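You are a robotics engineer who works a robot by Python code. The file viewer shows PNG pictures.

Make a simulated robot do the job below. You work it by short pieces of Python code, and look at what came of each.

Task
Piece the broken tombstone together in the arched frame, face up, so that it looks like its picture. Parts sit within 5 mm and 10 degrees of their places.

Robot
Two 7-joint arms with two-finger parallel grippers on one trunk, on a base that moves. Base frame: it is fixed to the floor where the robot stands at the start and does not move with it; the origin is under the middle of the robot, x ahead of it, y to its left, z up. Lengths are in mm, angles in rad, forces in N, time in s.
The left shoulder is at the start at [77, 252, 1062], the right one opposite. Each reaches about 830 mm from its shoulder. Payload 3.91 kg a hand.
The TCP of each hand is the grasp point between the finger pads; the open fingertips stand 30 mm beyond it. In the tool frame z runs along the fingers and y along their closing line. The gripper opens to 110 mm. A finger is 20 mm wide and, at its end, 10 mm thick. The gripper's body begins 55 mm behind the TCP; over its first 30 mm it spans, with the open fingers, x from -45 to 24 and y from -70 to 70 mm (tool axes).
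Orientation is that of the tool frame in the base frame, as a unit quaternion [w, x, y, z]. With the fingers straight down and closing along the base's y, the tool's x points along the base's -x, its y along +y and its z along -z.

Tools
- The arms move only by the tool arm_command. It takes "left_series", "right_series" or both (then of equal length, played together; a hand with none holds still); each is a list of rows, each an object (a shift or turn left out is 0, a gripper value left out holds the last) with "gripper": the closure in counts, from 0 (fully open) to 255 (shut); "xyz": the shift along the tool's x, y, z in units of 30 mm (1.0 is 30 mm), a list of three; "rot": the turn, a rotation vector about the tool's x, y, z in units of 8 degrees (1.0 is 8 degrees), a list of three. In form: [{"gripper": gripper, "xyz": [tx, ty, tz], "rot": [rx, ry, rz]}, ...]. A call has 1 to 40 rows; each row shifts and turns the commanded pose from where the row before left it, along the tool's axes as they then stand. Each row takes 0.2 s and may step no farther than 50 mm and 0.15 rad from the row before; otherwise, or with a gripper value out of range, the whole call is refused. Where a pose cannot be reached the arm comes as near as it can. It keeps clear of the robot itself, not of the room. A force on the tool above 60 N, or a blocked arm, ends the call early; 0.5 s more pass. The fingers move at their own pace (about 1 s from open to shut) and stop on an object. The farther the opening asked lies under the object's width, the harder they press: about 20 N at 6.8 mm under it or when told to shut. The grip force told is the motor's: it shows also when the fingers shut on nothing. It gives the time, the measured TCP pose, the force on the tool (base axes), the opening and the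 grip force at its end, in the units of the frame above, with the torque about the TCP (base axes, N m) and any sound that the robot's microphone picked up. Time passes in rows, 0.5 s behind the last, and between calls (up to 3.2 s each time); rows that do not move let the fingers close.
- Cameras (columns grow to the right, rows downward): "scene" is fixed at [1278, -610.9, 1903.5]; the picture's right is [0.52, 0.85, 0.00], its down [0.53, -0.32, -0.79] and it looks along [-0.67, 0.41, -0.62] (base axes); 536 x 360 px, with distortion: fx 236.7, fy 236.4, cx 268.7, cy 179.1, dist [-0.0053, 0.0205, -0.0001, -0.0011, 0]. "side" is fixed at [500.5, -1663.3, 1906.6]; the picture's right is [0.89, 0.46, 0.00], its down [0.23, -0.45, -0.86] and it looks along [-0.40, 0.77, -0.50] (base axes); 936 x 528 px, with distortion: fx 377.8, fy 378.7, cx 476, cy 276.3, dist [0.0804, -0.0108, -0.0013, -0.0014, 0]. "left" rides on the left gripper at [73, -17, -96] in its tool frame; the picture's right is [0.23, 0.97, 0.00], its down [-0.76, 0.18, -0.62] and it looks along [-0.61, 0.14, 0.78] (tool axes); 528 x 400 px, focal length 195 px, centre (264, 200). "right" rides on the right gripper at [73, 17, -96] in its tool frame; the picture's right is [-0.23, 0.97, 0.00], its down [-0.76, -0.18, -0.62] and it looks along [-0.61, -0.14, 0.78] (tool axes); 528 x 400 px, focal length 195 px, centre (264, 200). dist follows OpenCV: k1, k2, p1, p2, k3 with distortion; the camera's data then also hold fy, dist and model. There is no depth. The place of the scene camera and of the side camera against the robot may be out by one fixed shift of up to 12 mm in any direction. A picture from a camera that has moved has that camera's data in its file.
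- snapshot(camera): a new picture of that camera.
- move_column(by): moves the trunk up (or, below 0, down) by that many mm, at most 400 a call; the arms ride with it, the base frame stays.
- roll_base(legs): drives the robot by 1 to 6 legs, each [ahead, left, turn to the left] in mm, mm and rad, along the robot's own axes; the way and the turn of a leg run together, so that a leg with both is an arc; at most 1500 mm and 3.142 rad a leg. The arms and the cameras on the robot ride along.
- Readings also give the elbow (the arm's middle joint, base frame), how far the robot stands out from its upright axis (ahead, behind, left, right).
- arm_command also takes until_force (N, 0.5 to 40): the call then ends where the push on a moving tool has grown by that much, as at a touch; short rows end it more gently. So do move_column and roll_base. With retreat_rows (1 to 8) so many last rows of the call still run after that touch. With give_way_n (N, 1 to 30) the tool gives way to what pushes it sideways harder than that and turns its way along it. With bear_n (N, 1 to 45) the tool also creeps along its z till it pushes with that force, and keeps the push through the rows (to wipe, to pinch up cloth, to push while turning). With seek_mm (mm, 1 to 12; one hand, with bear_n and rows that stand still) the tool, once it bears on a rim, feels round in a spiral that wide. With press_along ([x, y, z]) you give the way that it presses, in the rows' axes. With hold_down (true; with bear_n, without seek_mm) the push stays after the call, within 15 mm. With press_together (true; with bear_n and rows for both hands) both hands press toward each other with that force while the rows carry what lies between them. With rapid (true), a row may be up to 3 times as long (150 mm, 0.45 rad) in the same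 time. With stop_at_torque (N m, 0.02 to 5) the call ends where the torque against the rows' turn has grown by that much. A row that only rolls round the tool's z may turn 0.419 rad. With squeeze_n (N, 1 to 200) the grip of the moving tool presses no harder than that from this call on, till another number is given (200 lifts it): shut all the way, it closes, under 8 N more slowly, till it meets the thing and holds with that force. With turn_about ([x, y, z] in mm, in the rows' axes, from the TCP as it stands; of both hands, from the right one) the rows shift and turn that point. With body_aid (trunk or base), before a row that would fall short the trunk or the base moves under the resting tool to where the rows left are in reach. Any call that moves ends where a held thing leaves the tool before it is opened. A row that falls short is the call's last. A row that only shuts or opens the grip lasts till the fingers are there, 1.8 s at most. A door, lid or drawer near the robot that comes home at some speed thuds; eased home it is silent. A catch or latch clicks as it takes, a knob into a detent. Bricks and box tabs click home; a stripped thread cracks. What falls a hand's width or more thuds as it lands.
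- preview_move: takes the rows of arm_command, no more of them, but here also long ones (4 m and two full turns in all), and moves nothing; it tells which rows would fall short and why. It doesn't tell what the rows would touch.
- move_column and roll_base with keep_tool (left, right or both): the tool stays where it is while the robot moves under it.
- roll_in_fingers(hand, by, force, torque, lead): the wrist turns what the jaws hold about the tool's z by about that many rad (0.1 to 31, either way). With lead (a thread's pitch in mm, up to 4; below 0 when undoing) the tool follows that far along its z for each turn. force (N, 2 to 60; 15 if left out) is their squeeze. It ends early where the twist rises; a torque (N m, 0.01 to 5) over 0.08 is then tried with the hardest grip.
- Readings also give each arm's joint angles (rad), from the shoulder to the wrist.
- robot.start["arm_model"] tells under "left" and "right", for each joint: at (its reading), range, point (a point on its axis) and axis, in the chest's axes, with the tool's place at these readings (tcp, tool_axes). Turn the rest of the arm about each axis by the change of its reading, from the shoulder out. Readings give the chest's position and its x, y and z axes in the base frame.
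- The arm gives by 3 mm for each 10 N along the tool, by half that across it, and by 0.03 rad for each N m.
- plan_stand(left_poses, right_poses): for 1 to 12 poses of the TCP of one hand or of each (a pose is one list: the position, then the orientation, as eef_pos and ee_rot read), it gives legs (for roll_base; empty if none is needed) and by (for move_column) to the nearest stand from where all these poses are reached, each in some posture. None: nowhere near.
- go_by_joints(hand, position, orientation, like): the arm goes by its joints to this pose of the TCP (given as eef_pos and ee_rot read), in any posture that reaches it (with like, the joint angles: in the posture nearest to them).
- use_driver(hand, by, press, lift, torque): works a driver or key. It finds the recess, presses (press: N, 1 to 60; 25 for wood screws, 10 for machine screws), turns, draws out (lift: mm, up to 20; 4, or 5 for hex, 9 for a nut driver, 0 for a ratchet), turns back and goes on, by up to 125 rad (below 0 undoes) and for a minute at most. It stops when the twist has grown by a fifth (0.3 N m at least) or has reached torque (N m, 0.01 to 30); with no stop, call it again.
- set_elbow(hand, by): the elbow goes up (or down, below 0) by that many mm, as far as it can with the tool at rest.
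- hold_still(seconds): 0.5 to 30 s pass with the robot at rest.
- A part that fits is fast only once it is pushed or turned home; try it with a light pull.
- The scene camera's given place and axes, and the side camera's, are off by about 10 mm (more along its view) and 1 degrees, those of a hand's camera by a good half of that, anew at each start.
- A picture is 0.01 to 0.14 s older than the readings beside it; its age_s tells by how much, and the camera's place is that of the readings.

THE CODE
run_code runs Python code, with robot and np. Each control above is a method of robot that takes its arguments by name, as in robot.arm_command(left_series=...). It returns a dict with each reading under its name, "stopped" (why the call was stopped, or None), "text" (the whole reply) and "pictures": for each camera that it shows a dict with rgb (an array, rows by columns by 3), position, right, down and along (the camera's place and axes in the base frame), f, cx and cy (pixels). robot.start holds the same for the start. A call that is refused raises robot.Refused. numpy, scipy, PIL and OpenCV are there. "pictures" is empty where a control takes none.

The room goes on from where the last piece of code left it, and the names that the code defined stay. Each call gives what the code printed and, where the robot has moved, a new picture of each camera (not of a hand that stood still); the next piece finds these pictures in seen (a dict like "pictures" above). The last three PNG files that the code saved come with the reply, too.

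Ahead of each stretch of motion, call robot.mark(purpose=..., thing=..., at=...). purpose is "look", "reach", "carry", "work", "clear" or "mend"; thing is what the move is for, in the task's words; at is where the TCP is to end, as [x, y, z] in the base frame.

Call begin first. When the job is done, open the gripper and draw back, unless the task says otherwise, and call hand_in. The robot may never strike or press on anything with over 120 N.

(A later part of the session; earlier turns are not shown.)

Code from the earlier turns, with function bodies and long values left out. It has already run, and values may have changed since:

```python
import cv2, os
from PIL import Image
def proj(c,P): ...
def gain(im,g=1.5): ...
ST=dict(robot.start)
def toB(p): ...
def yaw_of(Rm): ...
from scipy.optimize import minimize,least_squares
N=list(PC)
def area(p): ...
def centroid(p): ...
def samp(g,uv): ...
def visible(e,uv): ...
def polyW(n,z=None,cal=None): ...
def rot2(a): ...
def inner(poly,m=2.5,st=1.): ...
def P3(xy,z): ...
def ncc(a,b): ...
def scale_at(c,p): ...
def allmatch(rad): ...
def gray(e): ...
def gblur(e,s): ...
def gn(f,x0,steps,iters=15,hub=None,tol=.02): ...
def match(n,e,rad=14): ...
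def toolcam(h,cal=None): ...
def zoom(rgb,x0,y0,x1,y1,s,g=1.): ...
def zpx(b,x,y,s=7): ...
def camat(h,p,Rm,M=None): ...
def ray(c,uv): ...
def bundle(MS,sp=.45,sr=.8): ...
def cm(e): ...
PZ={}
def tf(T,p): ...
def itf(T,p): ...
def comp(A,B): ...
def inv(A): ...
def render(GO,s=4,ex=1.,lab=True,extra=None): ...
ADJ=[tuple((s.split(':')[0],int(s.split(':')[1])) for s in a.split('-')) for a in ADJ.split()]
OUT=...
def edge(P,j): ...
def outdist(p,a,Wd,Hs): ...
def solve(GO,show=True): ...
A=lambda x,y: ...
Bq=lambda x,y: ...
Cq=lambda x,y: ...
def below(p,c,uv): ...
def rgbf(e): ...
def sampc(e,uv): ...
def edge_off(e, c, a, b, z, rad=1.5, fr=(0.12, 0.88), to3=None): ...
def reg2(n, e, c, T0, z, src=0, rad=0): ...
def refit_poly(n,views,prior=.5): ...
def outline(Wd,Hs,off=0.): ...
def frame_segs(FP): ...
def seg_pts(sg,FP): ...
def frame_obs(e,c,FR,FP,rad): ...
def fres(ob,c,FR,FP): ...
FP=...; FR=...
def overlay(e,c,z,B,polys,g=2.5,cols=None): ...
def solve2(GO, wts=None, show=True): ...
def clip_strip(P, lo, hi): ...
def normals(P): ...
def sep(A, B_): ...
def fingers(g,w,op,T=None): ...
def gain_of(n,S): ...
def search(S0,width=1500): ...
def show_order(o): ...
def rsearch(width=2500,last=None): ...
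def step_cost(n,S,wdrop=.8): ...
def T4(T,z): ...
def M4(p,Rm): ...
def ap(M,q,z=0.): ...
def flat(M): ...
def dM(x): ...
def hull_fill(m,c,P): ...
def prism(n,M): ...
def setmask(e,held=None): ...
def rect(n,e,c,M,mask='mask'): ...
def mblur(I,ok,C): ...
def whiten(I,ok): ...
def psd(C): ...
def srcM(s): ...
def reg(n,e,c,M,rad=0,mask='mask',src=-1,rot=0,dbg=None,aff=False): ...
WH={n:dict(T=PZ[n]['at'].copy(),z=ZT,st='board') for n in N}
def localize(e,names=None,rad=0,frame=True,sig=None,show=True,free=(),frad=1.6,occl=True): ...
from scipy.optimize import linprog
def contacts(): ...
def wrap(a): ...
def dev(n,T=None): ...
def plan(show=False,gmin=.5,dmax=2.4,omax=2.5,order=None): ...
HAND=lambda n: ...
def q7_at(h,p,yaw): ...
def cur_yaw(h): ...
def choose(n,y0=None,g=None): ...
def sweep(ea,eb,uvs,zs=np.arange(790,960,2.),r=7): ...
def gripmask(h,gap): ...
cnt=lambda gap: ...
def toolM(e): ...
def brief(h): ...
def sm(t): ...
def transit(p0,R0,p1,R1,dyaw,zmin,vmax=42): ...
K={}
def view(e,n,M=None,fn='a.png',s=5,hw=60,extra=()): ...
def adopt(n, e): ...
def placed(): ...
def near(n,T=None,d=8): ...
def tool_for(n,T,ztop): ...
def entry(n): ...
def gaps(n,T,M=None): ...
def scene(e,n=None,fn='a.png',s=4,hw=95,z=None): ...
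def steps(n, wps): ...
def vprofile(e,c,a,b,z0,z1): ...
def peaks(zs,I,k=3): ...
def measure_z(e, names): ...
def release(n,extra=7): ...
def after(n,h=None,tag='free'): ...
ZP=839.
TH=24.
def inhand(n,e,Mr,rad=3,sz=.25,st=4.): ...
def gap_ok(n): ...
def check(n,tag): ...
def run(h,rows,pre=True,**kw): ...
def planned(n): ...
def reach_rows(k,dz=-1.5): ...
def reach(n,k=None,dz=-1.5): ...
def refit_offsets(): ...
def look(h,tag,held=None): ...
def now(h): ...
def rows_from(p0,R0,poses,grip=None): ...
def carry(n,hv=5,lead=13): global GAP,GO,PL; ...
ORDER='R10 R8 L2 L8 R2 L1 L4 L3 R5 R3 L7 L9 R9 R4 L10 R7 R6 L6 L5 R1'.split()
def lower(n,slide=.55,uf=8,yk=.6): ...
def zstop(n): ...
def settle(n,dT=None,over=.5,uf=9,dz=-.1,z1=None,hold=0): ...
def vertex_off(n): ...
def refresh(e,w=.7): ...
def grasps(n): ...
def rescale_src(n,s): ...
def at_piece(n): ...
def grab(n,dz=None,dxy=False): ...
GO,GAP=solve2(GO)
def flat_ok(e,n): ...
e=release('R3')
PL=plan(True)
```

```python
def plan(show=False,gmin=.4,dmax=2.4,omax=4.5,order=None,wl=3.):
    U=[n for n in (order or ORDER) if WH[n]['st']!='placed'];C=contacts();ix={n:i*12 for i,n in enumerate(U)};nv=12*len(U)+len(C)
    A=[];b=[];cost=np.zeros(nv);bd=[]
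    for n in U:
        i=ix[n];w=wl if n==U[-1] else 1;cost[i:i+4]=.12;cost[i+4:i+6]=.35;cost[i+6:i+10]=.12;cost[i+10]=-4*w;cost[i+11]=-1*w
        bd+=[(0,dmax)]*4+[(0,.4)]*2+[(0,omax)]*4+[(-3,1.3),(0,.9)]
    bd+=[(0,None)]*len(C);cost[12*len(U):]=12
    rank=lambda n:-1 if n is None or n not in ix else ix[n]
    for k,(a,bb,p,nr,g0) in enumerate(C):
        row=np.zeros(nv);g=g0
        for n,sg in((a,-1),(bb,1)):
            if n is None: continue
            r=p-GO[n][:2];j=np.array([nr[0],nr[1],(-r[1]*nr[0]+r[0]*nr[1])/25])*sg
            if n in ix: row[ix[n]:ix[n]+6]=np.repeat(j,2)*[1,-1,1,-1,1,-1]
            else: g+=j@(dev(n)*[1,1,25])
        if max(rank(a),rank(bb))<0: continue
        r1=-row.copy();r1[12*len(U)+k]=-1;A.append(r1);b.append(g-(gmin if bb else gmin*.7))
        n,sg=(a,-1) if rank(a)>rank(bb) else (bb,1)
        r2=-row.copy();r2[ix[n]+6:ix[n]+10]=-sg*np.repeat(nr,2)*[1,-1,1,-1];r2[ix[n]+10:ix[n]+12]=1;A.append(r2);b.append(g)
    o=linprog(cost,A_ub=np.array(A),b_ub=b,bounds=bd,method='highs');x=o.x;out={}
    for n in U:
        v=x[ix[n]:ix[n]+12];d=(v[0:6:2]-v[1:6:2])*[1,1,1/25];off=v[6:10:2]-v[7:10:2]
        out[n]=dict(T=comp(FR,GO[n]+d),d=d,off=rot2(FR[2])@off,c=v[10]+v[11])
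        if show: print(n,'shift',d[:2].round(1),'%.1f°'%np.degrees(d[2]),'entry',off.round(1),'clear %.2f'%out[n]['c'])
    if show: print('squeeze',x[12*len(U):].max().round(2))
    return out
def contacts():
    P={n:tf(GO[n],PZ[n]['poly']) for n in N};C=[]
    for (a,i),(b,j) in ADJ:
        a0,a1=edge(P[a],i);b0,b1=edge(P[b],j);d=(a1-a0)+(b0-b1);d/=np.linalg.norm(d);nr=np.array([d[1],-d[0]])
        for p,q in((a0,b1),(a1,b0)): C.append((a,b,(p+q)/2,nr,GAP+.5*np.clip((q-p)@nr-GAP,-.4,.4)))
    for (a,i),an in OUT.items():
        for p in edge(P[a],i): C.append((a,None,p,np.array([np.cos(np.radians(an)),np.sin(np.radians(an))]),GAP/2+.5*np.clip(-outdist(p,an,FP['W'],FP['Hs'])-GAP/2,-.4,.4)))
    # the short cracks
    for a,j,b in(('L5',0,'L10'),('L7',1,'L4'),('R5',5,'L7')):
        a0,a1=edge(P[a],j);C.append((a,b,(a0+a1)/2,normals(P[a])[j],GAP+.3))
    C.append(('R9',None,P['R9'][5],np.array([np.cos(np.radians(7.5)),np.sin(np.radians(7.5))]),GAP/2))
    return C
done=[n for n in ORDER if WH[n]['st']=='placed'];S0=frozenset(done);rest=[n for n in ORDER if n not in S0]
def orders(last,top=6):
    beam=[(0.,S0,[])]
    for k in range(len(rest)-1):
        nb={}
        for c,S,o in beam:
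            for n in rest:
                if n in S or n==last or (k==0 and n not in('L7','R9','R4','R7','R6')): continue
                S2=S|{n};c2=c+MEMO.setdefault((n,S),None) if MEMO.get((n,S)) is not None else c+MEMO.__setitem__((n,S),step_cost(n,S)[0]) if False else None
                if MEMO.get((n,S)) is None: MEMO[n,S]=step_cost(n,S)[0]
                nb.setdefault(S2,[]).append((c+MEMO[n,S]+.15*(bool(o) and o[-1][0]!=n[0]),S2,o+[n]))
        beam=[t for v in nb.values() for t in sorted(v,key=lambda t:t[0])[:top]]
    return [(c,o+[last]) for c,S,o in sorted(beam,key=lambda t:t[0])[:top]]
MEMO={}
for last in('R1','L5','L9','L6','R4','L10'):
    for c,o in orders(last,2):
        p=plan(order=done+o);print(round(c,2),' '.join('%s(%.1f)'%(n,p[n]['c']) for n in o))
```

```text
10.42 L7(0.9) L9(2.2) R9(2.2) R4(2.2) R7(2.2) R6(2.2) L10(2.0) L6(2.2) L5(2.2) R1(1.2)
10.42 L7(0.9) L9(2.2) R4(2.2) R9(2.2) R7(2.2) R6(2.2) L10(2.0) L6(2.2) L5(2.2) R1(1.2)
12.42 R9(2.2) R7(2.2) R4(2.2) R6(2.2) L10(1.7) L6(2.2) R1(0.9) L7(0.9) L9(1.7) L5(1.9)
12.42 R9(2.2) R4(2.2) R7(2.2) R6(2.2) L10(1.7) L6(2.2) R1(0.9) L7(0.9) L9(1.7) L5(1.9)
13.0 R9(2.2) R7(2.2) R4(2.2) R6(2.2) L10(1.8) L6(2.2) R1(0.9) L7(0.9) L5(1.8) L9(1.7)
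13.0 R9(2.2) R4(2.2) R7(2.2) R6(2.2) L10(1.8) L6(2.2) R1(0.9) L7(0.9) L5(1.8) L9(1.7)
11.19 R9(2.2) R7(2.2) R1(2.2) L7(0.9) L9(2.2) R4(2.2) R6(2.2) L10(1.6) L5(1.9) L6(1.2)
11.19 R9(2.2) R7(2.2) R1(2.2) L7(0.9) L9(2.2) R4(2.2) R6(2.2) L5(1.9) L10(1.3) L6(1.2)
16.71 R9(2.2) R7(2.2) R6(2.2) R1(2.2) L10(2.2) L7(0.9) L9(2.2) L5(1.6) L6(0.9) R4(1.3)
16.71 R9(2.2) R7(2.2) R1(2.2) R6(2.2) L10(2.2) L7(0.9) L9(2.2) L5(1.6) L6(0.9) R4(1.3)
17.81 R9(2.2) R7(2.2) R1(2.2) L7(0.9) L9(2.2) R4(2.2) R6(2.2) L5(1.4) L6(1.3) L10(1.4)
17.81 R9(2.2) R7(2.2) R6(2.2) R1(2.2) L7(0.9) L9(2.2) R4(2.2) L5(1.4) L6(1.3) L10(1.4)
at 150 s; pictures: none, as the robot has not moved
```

```python
def best_entry(n,T0=None,rad=5,wall=True,rot=.6,pull=.04):
    T0=PL[n]['T'] if T0 is None else T0;nb=[tf(WH[m]['T'],PZ[m]['poly']) for m in near(n,T0,12) if m!=n]
    O=tf(FR,outline(FP['W'],FP['Hs']));Nn=normals(O);On=(O*Nn).sum(1)
    def cl(x):
        P=tf(T0+x*[1,1,1/25],PZ[n]['poly']);v=[sep(P,Q) for Q in nb]
        if wall: v.append((On-(P@Nn.T).max(0)).min())
        return min(v)
    f=lambda x:-min(cl(x),2.6)+pull*np.linalg.norm(x[:2])+.15*abs(x[2])+5*max(0,np.linalg.norm(x[:2])-rad)+5*max(0,abs(x[2])-rot)
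    o=min((minimize(f,x0,method='Nelder-Mead',options=dict(xatol=.02,fatol=.005,initial_simplex=x0+np.r_[[[0,0,0]],np.diag([1,1,.3])])) for x0 in np.array([[0,0,0],[2,0,0],[-2,0,0],[0,2,0],[0,-2,0.]])),key=lambda o:o.fun)
    return o.x*[1,1,1/25],cl(o.x)
ORDER=done+'L7 L9 R9 R4 L10 R7 R6 L6 L5 R1'.split();PL=plan(True)
x,c=best_entry('L7');print(x.round(3),c,gaps('L7',PL['L7']['T']+x),gaps('L7',PL['L7']['T']))
e=reach('R9',planned('R9'),dz=-1.8);view(e,'R9');
```

```text
L7 shift [-0.5 -0.9] 0.0° entry [-0.3  0.5] clear 0.85
L9 shift [-0.9 -1.7] 0.0° entry [1.5 3.1] clear 2.20
R9 shift [0. 0.] 0.1° entry [-2.1  3.4] clear 2.20
R4 shift [-0.6 -1. ] 0.3° entry [1.5 1.6] clear 2.20
L10 shift [-1.7  0.1] 0.1° entry [ 4.5 -1.7] clear 2.02
R7 shift [-0.3  0.7] 0.8° entry [-2.8  0.5] clear 2.20
R6 shift [-0.5  0. ] 0.4° entry [-3.9 -1. ] clear 2.20
L6 shift [-2.3  0.2] 0.3° entry [ 1.1 -1.9] clear 2.20
L5 shift [-0.9  0. ] 0.2° entry [ 3.  -2.7] clear 2.20
R1 shift [0. 0.] 0.4° entry [-0.4  0.5] clear 1.17
squeeze 0.0
[ 0.046 -0.824  0.005] -0.1796297515210199 {'L3': -0.18, 'L4': 0.65, 'R3': -0.18, 'R5': -0.18} {'L3': 0.5, 'L4': 0.96, 'R3': 0.28, 'R5': -0.81}
R9 yaw -2.70 -> -1.92 A 0 -6.0 seat
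t 154.0 stopped: None | pos [ 652.1 -237.1  853.1] gap 61.5 grip 0.2 F [-0.2, 0.1, -0.5] q [2.065, 0.501, -1.482, 1.101, -1.653, 1.593, 0.154] []
cam d [ 0.31  0.14  0.1  -0.04 -0.02 -0.18] frame edges 0 rms 0.00
  R3 -0.1 -0.1 -0.0° s0.996 q0.99 | R9 -0.2 +0.4 -0.1° s0.996 q0.98
cam d [ 0.23 -0.07 -0.22 -0.17 -0.1  -0.09] frame edges 0 rms 0.00
  R3 -0.1 +0.0 -0.1° s0.997 q0.99 | R9 -0.1 +0.3 -0.1° s0.997 q0.98
grip point in tool axes [ 0.27  1.21 -2.98] turn -0.1° tilt [-2.3 -3.4] tool [ 654.  -237.4  851.1] aim [ 654.8 -238.8  854.1]
contacts along the pads [[-22.8, 2.5], [12.8, -25.7]]
at 154 s; pictures: scene, right, side, a.png
```

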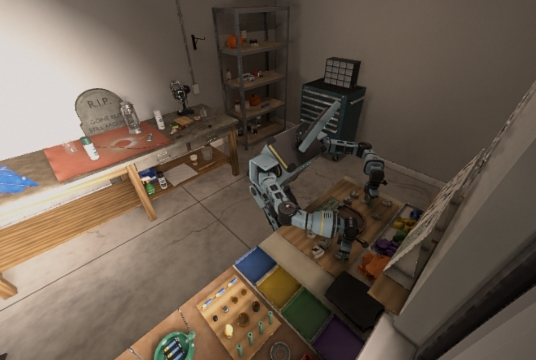

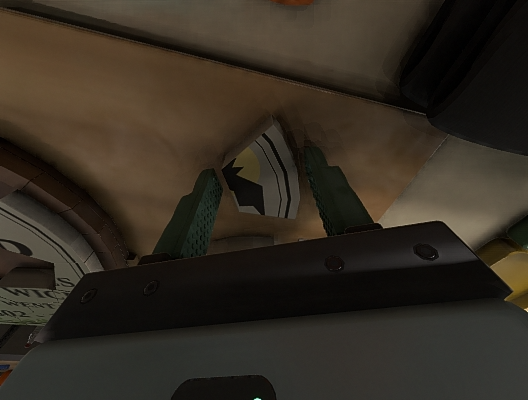

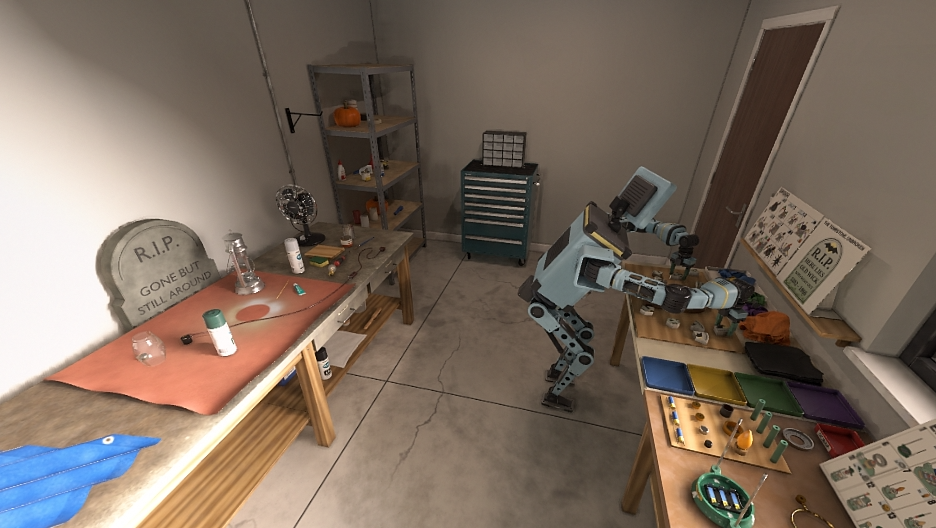

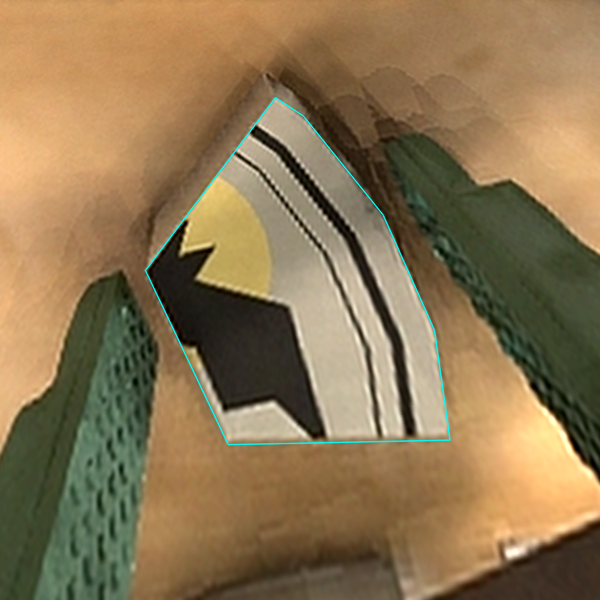

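```python
adopt('L7',K['L7']['e0']);PZ['L7']['adopted']=True
def closeup(n,pt,hw=9,s=24,src=-1):
    sr=PZ[n]['src'][src];e=sr[0];M=srcM(sr);th=GO[n][2];g=(np.arange(2*hw*s)+.5)/s-hw
    A,B_=np.meshgrid(-g,-g,indexing='ij');q=np.c_[A.ravel(),B_.ravel()]@rot2(th)+pt
    uv=proj(cm(e),ap(M,q)).astype(np.float32).reshape(len(g),len(g),2);im=cv2.remap(e['c']['rgb'],uv[...,0],uv[...,1],cv2.INTER_LANCZOS4);im=gain(im,230/np.percentile(im,99))
    P=(PZ[n]['poly']-pt)@rot2(th).T;cv2.polylines(im,[np.round((np.c_[hw-P[:,1],hw-P[:,0]]*s-.5)*16).astype(np.int32)],True,(0,255,255),1,cv2.LINE_AA,4);cv2.putText(im,n,(5,20),0,.6,(255,0,0),2);return im
mid=lambda n,j:np.mean(edge(PZ[n]['poly'],j),0)
Image.fromarray(np.vstack([np.hstack([closeup(n,mid(n,j),src=s_) for n,j in(('R5',5),('L7',1),('L4',3))]) for s_ in(-1,0)])).save('a.png')
GO,GAP=solve2(GO);Pn={n:tf(GO[n],PZ[n]['poly']) for n in N}
print({(a,b):round(float(sep(Pn[a],Pn[b])),2) for i,a in enumerate(N) for b in N[:i] if sep(Pn[a],Pn[b])<.6})
print({n:(dev(n)*[1,1,57.3]).round(2).tolist() for n in placed()})
```

```text
outline moved by [0.1 0.5 0.4 0.2 0.2]
gap 1.03 rms 0.21
{('L10', 'L5'): -0.09, ('R1', 'L6'): 0.01, ('R4', 'L10'): 0.58, ('R4', 'R2'): 0.49, ('R5', 'L7'): -1.08, ('R9', 'R7'): 0.54}
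{'L1': [-0.47, 0.31, 0.64], 'L2': [0.32, 0.44, 0.09], 'L3': [0.0, -0.45, -0.02], 'L4': [-0.84, -0.11, 0.41], 'L8': [-0.62, -0.71, 0.31], 'R2': [-0.49, 0.34, 0.31], 'R3': [-0.68, 0.2, 0.27], 'R5': [-0.47, -0.7, 0.23], 'R8': [-1.09, 0.55, -0.18], 'R10': [-0.1, 0.41, 0.35]}
at 154 s; pictures: a.png
```

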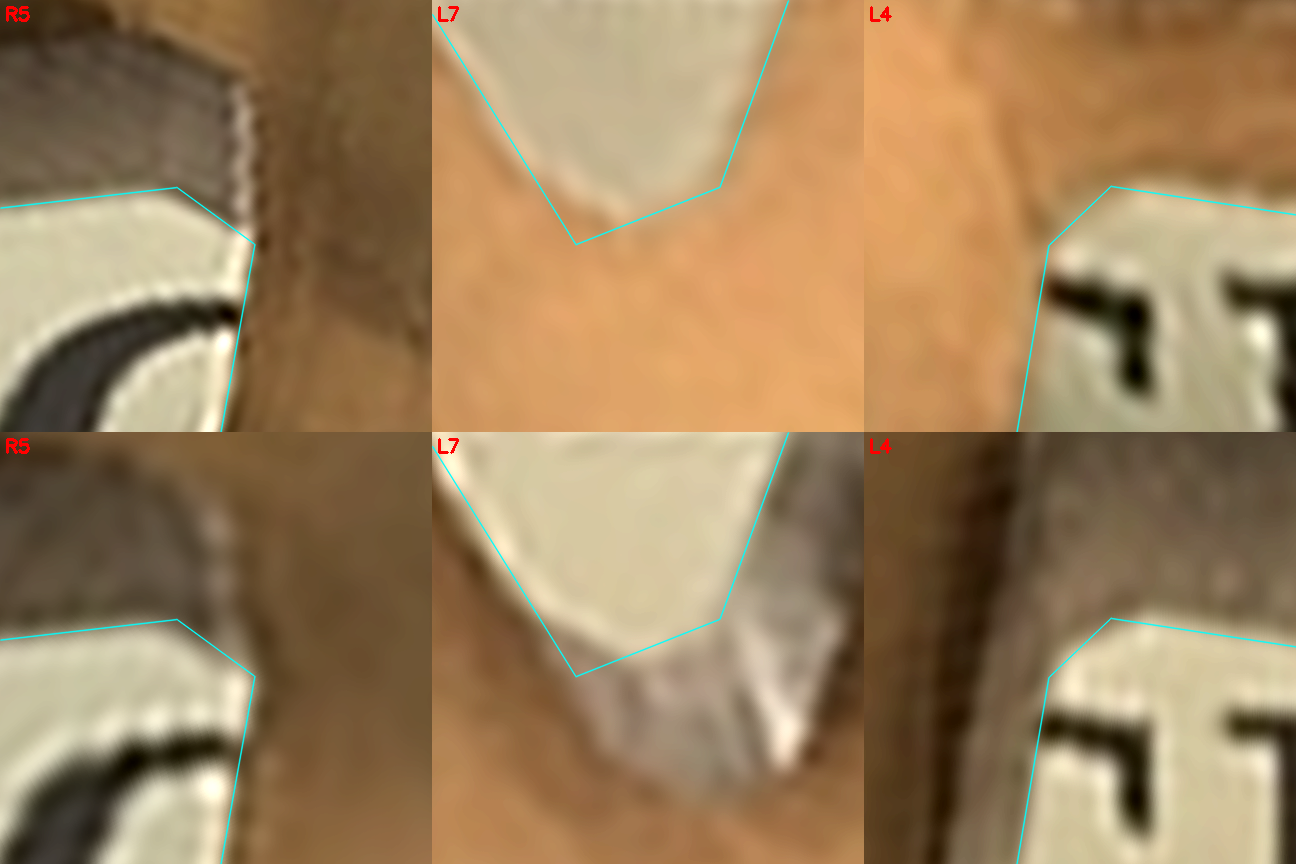

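```python
def cut(P,a,b):
    d=(b-a)/np.linalg.norm(b-a);nr=np.array([d[1],-d[0]])
    if (centroid(P)-a)@nr>0: nr=-nr
    ang=np.arctan2(nr[1],nr[0]);Q=clip_strip(P@rot2(ang),-1e3,a@nr)@rot2(ang).T
    return Q[np.linalg.norm(Q-np.roll(Q,1,0),axis=1)>.02]
def from_closeup(n,pt,px,hw=9,s=24):
    px=np.array(px,float);return np.c_[hw-(px[:,1]+.5)/s,hw-(px[:,0]+.5)/s]@rot2(GO[n][2])+pt
CUT={'L7':[from_closeup('L7',mid('L7',1),[(545-432,178),(625-432,232)])],'R5':[from_closeup('R5',mid('R5',5),[(166,187),(250,245)])]}
def cp(n):
    P=PZ[n]['poly']
    for a,b in CUT.get(n,[]): P=cut(P,a,b)
    return P
def gaps(n,T,M=None):
    P=tf(T,cp(n));out={m:round(float(sep(P,tf(WH[m]['T'],cp(m)))),2) for m in near(n,T,6) if m!=n}
    O=tf(FR,outline(FP['W'],FP['Hs']));Nn=normals(O);dd=((O*Nn).sum(1)-(P@Nn.T).max(0))
    for nm,js in(('wallR',[0]),('arch',list(range(1,13))),('wallL',[13]),('foot',[14])):
        if dd[js].min()<6: out[nm]=round(float(dd[js].min()),2)
    return out
def clearance(n,wall=True):
    T0=PL[n]['T'];nb=[tf(WH[m]['T'],cp(m)) for m in near(n,T0,15) if m!=n];P0_=cp(n)
    O=tf(FR,outline(FP['W'],FP['Hs']));Nn=normals(O);On=(O*Nn).sum(1)
    def cl(x):
        P=tf(T0+np.asarray(x)*[1,1,1/25],P0_);v=[sep(P,Q) for Q in nb]
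        if wall: v.append((On-(P@Nn.T).max(0)).min())
        return min(v)
    return cl
def best_entry(n,rad=5,wall=True,rot=.4,pull=.04,cap=2.4):
    cl=clearance(n,wall)
    f=lambda x:-min(cl(x),cap)+pull*np.linalg.norm(x[:2])+.15*abs(x[2])+5*max(0,np.linalg.norm(x[:2])-rad)+5*max(0,abs(x[2])-rot)
    X0=[[0,0,0]]+[[rad*.9*np.cos(a),rad*.9*np.sin(a),0] for a in np.arange(8)*np.pi/4]
    o=min((minimize(f,x0,method='Nelder-Mead',options=dict(xatol=.02,fatol=.005,initial_simplex=x0+np.r_[[[0,0,0]],np.diag([1,1,.3])])) for x0 in np.array(X0)),key=lambda o:o.fun)
    return o.x*[1,1,1/25],cl(o.x)
print('nominal',sep(tf(GO['L7'],cp('L7')),tf(GO['R5'],cp('R5'))));PL=plan()
print(gaps('L7',PL['L7']['T']));cl=clearance('L7')
for v in np.arange(0,11.1,1):
    us=np.arange(-2,6,.1);c=[cl([u,v,0]) for u in us];print(v,us[np.argmax(c)].round(1),round(max(c),2),gaps('L7',PL['L7']['T']+[us[np.argmax(c)],v,0]))
```

```text
nominal 0.6574545821924715
{'L3': 0.45, 'L4': 0.73, 'R3': 0.29, 'R5': 0.65}
0.0 -0.2 0.39 {'L3': 0.39, 'L4': 0.55, 'R3': 0.47, 'R5': 0.48}
1.0 0.4 0.36 {'L3': 1.53, 'L4': 1.48, 'R3': 0.36, 'R5': 0.43}
2.0 0.9 0.29 {'L3': 2.64, 'L4': 2.33, 'R3': 0.34, 'R5': 0.29}
3.0 1.5 0.22 {'L3': 3.78, 'L4': 3.26, 'R3': 0.22, 'R5': 0.24}
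4.0 1.9 0.29 {'L3': 4.86, 'L4': 4.07, 'R3': 0.29, 'R5': 0.29}
5.0 2.1 0.54 {'L3': 5.87, 'L4': 4.92, 'R3': 0.54, 'R5': 0.62}
6.0 2.2 0.84 {'L4': 5.69, 'R3': 0.88, 'R5': 0.84}
7.0 2.4 1.13 {'R3': 1.13, 'R5': 1.16}
8.0 2.5 1.39 {'R3': 1.47, 'R5': 1.39}
9.0 2.7 1.71 {'R3': 1.72, 'R5': 1.71}
10.0 2.9 1.97 {'R3': 1.97, 'R5': 2.03}
11.0 3.0 2.26 {'R3': 2.32, 'R5': 2.26}
at 154 s; pictures: none, as the robot has not moved
```

```python
import inspect
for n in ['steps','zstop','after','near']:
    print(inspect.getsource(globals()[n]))
OVR={}
def carry(n,hv=5,lead=13):
    global PL,GO,GAP
    k=K[n];h=k['h'];GO,GAP=solve2(GO,show=False);PL=plan();p0,R0=now(h)
    if n in OVR: PL[n].update({a:np.array(b,float) for a,b in OVR[n].items()})
    zh=(ZP if near(n) else FP['z'])+hv+TH-.8;Mt=tool_for(n,entry(n),zh);p1,R1=Mt[:3,3],Mt[:3,:3]
    dy=wrap(yaw_of(R1)-yaw_of(R0));up=p0+[0,0,29];top=np.r_[p1[:2],max(p1[2]+lead,897)]
    ps=[(p0+[0,0,10],R0),(up,R0)]+transit(up,R0,top,R1,dy,902)+[(p1+(top-p1)*.4,R1),(p1+(top-p1)*.08,R1),(p1,R1)]
    robot.mark(purpose='carry',thing='tombstone piece',at=toB(tool_for(n,PL[n]['T'],ZP)[:3,3]).tolist())
    run(h,rows_from(p0,R0,ps));return check(n,'hover')
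e=at_piece('L7');e=grab('L7');print(gap_ok('L7'))
PL=plan(True);print(PL['L7'])
cl=clearance('L7')
for v in [0,2,4,6,8,10,11,12]:
    us=np.arange(-2,6,.1);c=[cl([u,v,0]) for u in us];print(v,us[np.argmax(c)].round(1),round(max(c),2))
```

```text
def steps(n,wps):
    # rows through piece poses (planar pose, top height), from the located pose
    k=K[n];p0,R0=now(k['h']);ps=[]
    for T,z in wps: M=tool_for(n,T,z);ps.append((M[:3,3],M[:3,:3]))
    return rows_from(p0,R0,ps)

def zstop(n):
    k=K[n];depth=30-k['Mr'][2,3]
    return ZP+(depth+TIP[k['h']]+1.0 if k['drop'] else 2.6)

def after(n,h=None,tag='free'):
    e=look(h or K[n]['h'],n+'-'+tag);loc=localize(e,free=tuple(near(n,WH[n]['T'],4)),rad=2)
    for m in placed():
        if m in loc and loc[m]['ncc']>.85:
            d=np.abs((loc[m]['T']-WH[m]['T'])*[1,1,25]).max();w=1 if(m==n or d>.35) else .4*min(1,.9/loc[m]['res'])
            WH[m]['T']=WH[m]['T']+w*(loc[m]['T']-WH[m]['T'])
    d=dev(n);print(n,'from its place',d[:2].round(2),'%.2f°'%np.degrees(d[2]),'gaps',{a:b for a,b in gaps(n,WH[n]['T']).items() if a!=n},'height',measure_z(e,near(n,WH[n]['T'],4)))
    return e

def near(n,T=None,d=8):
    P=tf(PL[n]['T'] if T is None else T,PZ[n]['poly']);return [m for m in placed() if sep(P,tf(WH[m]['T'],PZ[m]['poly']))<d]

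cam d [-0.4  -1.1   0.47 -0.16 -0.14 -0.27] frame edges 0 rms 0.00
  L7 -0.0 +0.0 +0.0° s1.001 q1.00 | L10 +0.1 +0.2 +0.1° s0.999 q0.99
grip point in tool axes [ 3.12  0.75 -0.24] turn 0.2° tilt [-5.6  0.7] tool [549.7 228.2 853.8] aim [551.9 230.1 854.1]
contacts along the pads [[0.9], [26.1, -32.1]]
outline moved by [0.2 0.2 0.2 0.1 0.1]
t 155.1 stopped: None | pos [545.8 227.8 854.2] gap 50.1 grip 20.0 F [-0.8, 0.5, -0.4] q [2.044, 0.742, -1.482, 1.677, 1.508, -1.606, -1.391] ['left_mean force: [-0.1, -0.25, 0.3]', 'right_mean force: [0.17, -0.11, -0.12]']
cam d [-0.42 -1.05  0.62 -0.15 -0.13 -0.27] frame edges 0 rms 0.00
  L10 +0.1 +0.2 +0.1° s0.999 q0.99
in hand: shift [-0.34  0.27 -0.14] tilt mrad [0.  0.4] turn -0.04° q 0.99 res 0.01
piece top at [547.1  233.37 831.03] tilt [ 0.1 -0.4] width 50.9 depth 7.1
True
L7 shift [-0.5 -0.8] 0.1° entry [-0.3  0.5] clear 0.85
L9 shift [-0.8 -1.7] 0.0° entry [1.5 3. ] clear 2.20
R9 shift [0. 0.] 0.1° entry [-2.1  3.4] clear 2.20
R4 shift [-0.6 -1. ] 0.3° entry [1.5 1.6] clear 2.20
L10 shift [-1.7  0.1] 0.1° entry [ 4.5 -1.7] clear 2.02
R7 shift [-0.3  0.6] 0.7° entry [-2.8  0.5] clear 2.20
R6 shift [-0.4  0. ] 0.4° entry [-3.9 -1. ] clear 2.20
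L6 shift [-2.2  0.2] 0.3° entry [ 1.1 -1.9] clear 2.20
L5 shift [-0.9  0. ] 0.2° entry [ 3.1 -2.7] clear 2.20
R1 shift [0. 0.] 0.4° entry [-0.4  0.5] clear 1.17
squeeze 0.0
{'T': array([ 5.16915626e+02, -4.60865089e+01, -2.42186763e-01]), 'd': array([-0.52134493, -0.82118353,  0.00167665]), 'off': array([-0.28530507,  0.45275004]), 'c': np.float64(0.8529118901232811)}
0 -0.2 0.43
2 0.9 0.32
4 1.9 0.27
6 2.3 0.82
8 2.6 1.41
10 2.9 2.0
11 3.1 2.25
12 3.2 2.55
at 155 s; pictures: scene, left, side
```

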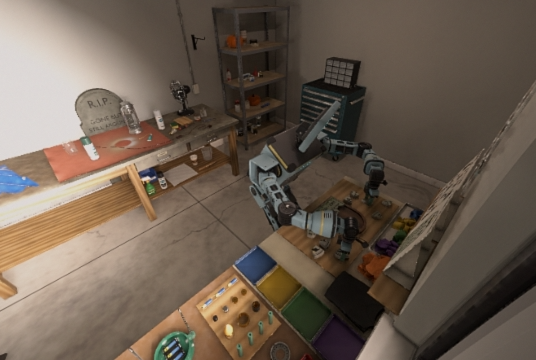

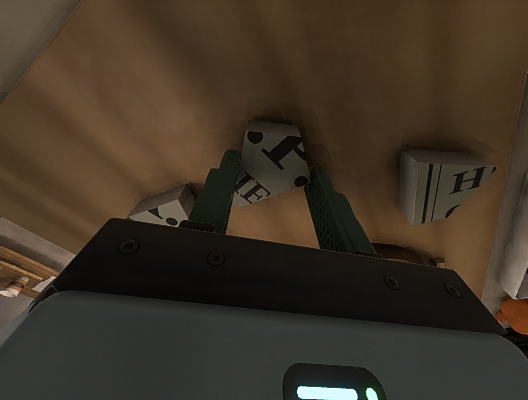

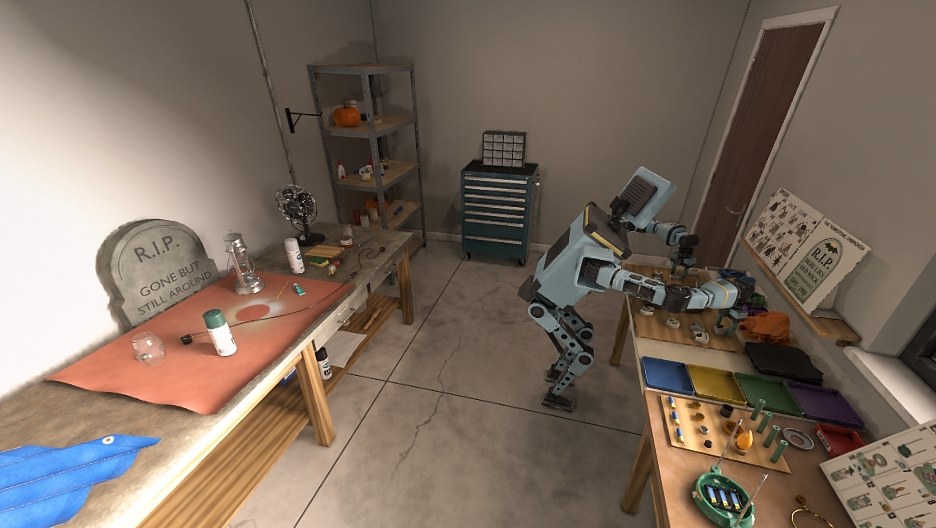

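```python
def layout(n,Ts=(),fn='lay.png',s=5,hw=85,ghost=True):
    u0,v0=PL[n]['T'][:2];S=int(2*hw*s);im=np.full((S,S,3),255,np.uint8)
    px=lambda P:np.round(np.c_[(v0+hw-P[:,1])*s,(u0+hw-P[:,0])*s]*16).astype(np.int32)
    for kk in(0,1): cv2.polylines(im,[px(tf(FR,outline(FP['W'],FP['Hs'],kk*FP['rim'])))],True,(0,150,0),1,cv2.LINE_AA,4)
    for m in N:
        if WH[m]['st']=='placed':
            P=tf(WH[m]['T'],cp(m));cv2.fillPoly(im,[px(P)],(190,190,190),cv2.LINE_AA,4)
        elif ghost and m!=n:
            P=tf(PL[m]['T'],cp(m));cv2.polylines(im,[px(P)],True,(200,200,255),1,cv2.LINE_AA,4)
        else: continue
        c=px(P.mean(0)[None])[0]//16;cv2.putText(im,m,(int(c[0])-12,int(c[1])+5),0,.55,(0,0,0),1)
    for T,col in zip([PL[n]['T']]+list(Ts),[(255,0,0),(0,0,255),(200,0,200)]):
        cv2.polylines(im,[px(tf(T,cp(n)))],True,col,1,cv2.LINE_AA,4)
        if n in K and 'Mr' in K[n] and WH[n]['st']=='held':
            M=tool_for(n,T,ZP);g=ST[K[n]['h']+'_finger_gap']/2
            for sg in(1,-1):
                Q=np.array([[-10,sg*g,30],[10,sg*g,30],[10,sg*(g+10),30],[-10,sg*(g+10),30]])@M[:3,:3].T+M[:3,3];cv2.polylines(im,[px(Q[:,:2])],True,col,1,cv2.LINE_AA,4)
    Image.fromarray(im).save(fn)
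layout('L7',[PL['L7']['T']+[3,11,0]])
print(K['L7']['drop'],zstop('L7')-ZP,gaps('L7',PL['L7']['T']),gaps('L7',PL['L7']['T']+[3,11,0]))
for m in placed(): print(m,(dev(m)*[1,1,57.3]).round(2))
```

```text
True 11.065443916007553 {'L3': 0.49, 'L4': 0.69, 'R3': 0.32, 'R5': 0.67} {'R3': 2.34, 'R5': 2.23}
L1 [-0.47  0.31  0.64]
L2 [0.32 0.44 0.09]
L3 [ 0.   -0.45 -0.02]
L4 [-0.84 -0.11  0.41]
L8 [-0.62 -0.71  0.31]
R2 [-0.49  0.34  0.31]
R3 [-0.68  0.2   0.27]
R5 [-0.47 -0.7   0.23]
R8 [-1.09  0.55 -0.18]
R10 [-0.1   0.41  0.35]
at 155 s; pictures: lay.png
```

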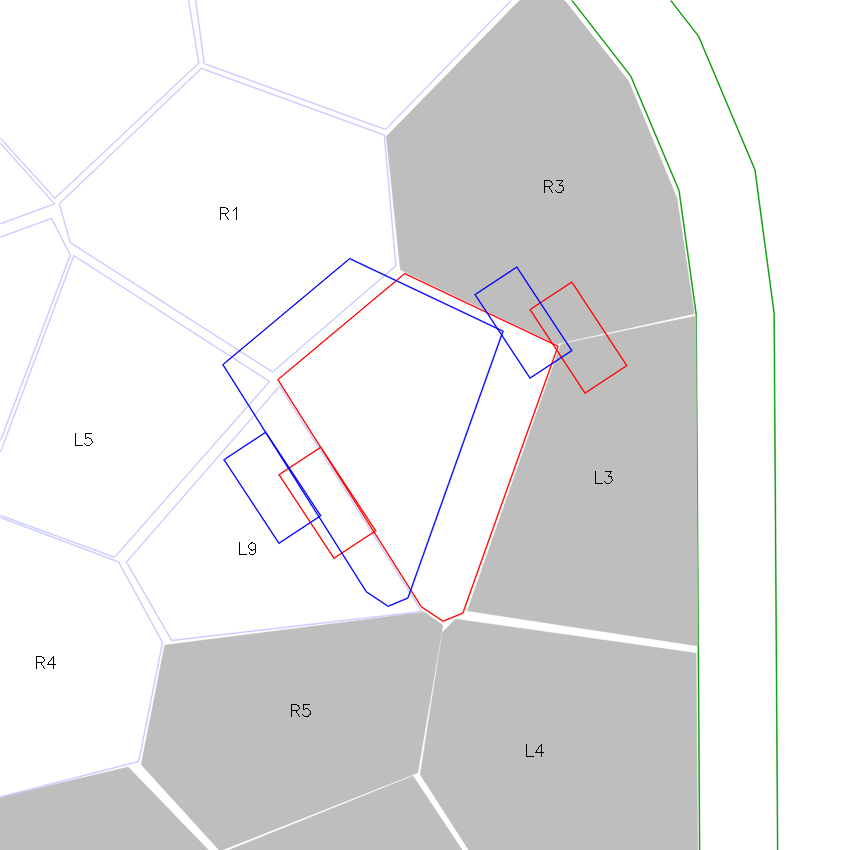

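```python
OVR['L7']={'off':[3.1,11.]}
e=carry('L7',hv=5.5);scene(e,'L7');print(gaps('L7',entry('L7')))
```

```text
t 158.2 stopped: None | pos [518.2 -41.  892.3] gap 50.1 grip 20.0 F [-0.2, 0.5, -0.5] q [2.114, 0.066, -1.477, 1.372, 1.532, -1.662, -1.255] []
in hand: shift [-0.04 -0.1  -0.2 ] tilt mrad [-0.4  3.6] turn -0.13° q 0.99 res 0.03
cam d [ 0.38 -1.42  0.49  0.48  0.05 -1.03] frame edges 13 rms 0.34
  L3 +0.0 -0.1 -0.1° s1.003 q0.99 | L4 +0.1 -0.1 -0.0° s1.000 q0.98 | R2 +0.1 -0.1 +0.0° s1.000 q0.99 | R3 -0.2 +0.0 +0.0° s1.002 q0.99 | R6 +0.5 -0.5 -0.4° s1.005 q0.97 | R8 -0.1 -0.0 +0.0° s1.001 q0.99 | R10 +0.1 -0.0 +0.0° s0.997 q0.97
piece: off goal [ 4.43 10.62] 0.00° entry [ 3.1 11. ] clear 0.8 bottom over floor 29.15 tilt [-1.1 -1.7] gaps {'R3': 0.86, 'R5': 3.59}
{'R3': 2.23, 'R5': 2.32}
at 158 s; pictures: scene, left, side, a.png
```

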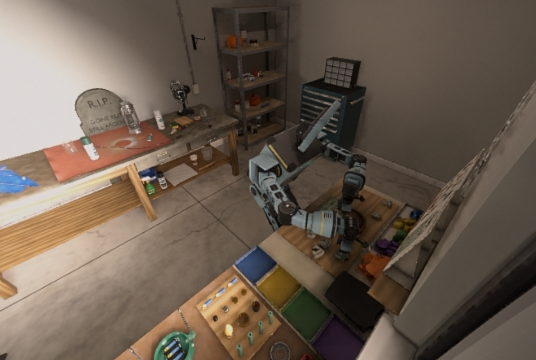

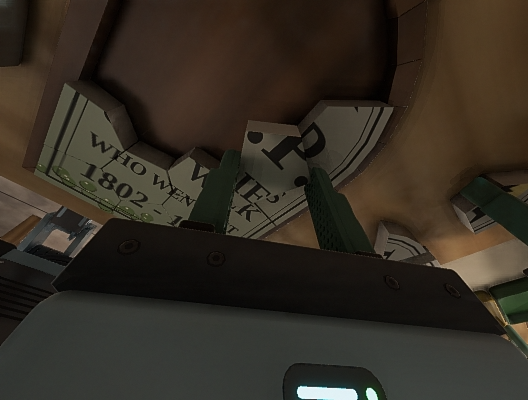

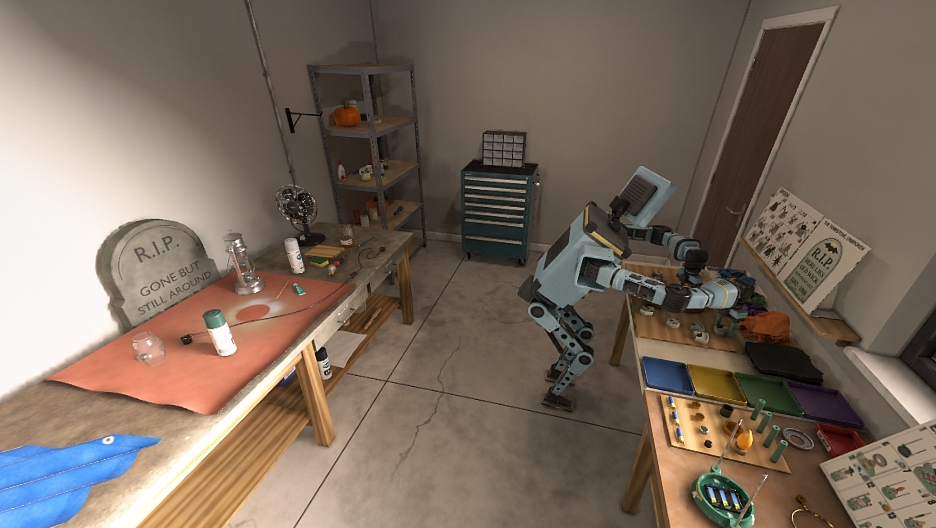

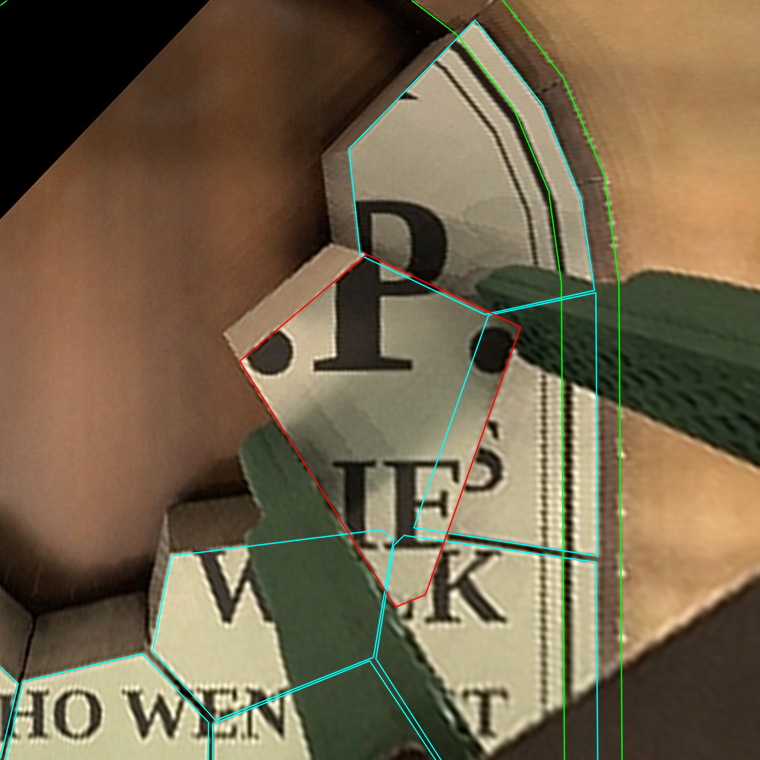

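```python
PL['L7']['off']=np.array([2.9,11.2])
e=lower('L7',slide=.15);scene(e,'L7')
```

```text
t 159.7 stopped: None | pos [517.5 -40.8 872.6] gap 50.1 grip 20.6 F [0.1, 0.3, -0.8] q [2.082, 0.07, -1.492, 1.384, 1.506, -1.639, -1.246] []
aimed at [2.47 9.52] 10.9
in hand: shift [-0.04 -0.13 -0.22] tilt mrad [0.2 4.3] turn -0.12° q 0.99 res 0.03
cam d [ 1.26 -1.96  0.29  0.16 -0.1  -0.46] frame edges 11 rms 0.37
  L3 +0.1 -0.1 +0.0° s1.003 q0.99 | R2 +0.1 -0.1 +0.1° s1.001 q0.99 | R3 +0.0 +0.1 +0.2° s1.002 q0.97 | R8 -0.1 -0.0 +0.0° s1.002 q0.99 | R9 +0.1 -0.5 -0.3° s0.996 q0.75 | R10 -0.0 -0.1 +0.1° s0.999 q0.97
piece: off goal [ 1.99 10.31] 0.01° entry [ 2.9 11.2] clear 0.8 bottom over floor 10.38 tilt [ 0.2 -3.9] gaps {'R3': 2.92, 'R5': 1.14}
at 160 s; pictures: scene, left, side, a.png
```

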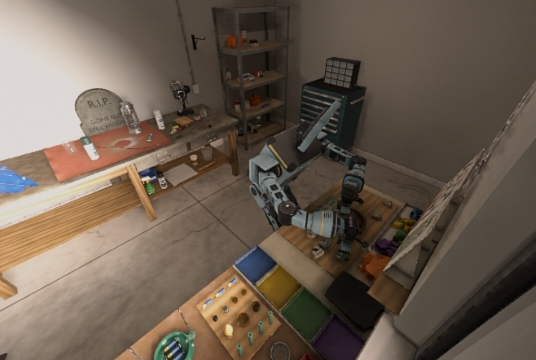

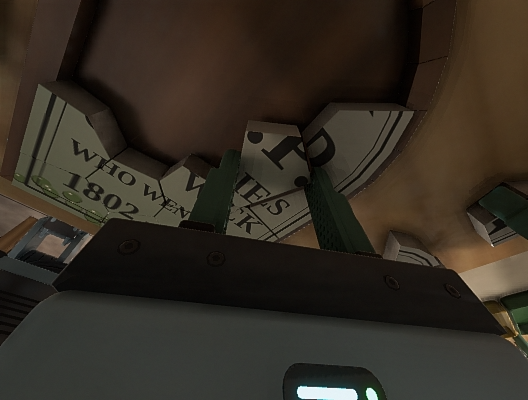

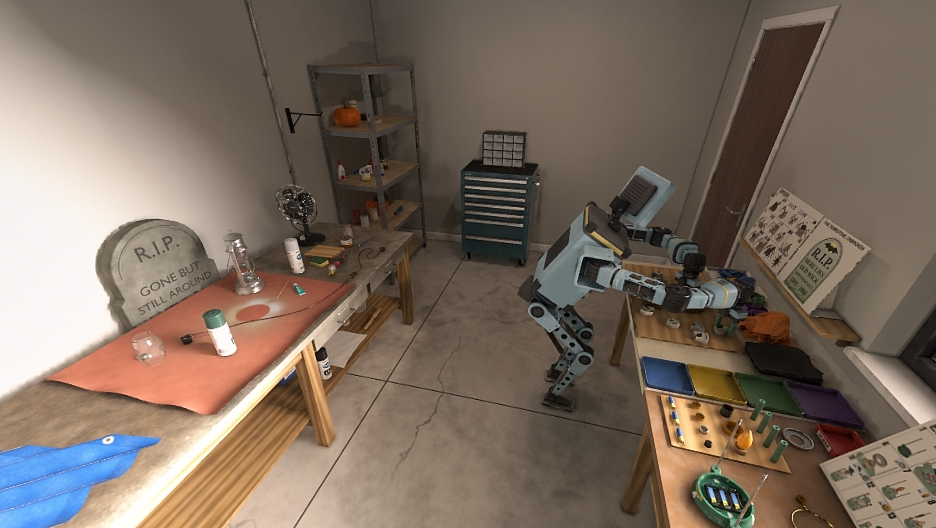

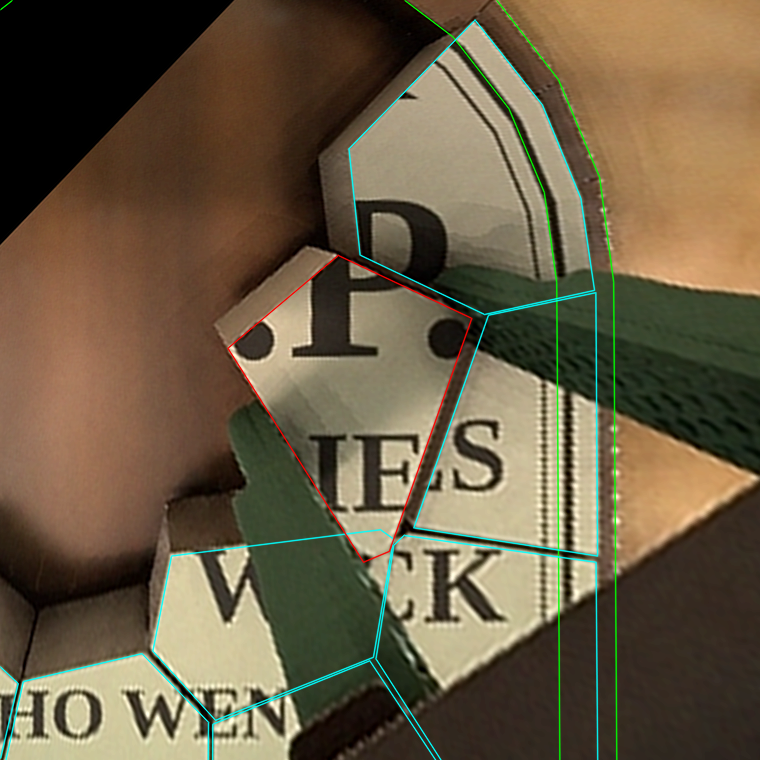

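```python
def slide(n,offs,z,uf=7,dth=0):
    k=K[n];T0=PL[n]['T'];wps=[(np.r_[T0[:2]+o,k['T'][2]+dth],z) for o in np.array(offs,float)]
    robot.mark(purpose='carry',thing='tombstone piece',at=toB(tool_for(n,wps[-1][0],z)[:3,3]).tolist())
    run(k['h'],steps(n,wps),pre=False,until_force=uf);print('torque',ST[k['h']+'_wrist_torque']);return check(n,'set')
e=slide('L7',[(2.5,7),(2.2,4),(.9,1.6),(-.2,-.1)],ZP+10.8);scene(e,'L7',s=6,hw=65)
```

```text
t 160.9 stopped: None | pos [515.8 -53.7 872.6] gap 50.1 grip 19.9 F [0.1, 0.3, 0.1] q [2.08, 0.04, -1.487, 1.356, 1.506, -1.637, -1.246] []
torque [0.01, -0.02, -0.02]
in hand: shift [-0.06 -0.13 -0.25] tilt mrad [0.6 4.5] turn -0.12° q 0.99 res 0.03
cam d [-0.08 -0.8  -0.14 -0.06 -0.04 -0.32] frame edges 8 rms 0.50
  L3 +0.0 -0.2 +0.1° s1.002 q0.99 | R2 +0.0 -0.1 +0.0° s1.000 q0.99 | R3 +0.4 -0.3 +0.1° s1.000 q0.98 | R5 +0.2 -0.1 -0.0° s0.999 q0.99 | R8 -0.1 -0.0 +0.0° s1.001 q0.99 | R9 +0.0 -0.4 +0.2° s0.997 q0.76 | R10 -0.0 -0.0 +0.0° s0.999 q0.97
piece: off goal [ 0.34 -0.79] 0.06° entry [ 2.9 11.2] clear 0.8 bottom over floor 10.31 tilt [7.1 2.7] gaps {'L3': -0.09, 'L4': 0.67, 'R3': -0.37, 'R5': 1.45}
at 161 s; pictures: scene, left, side, a.png
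```

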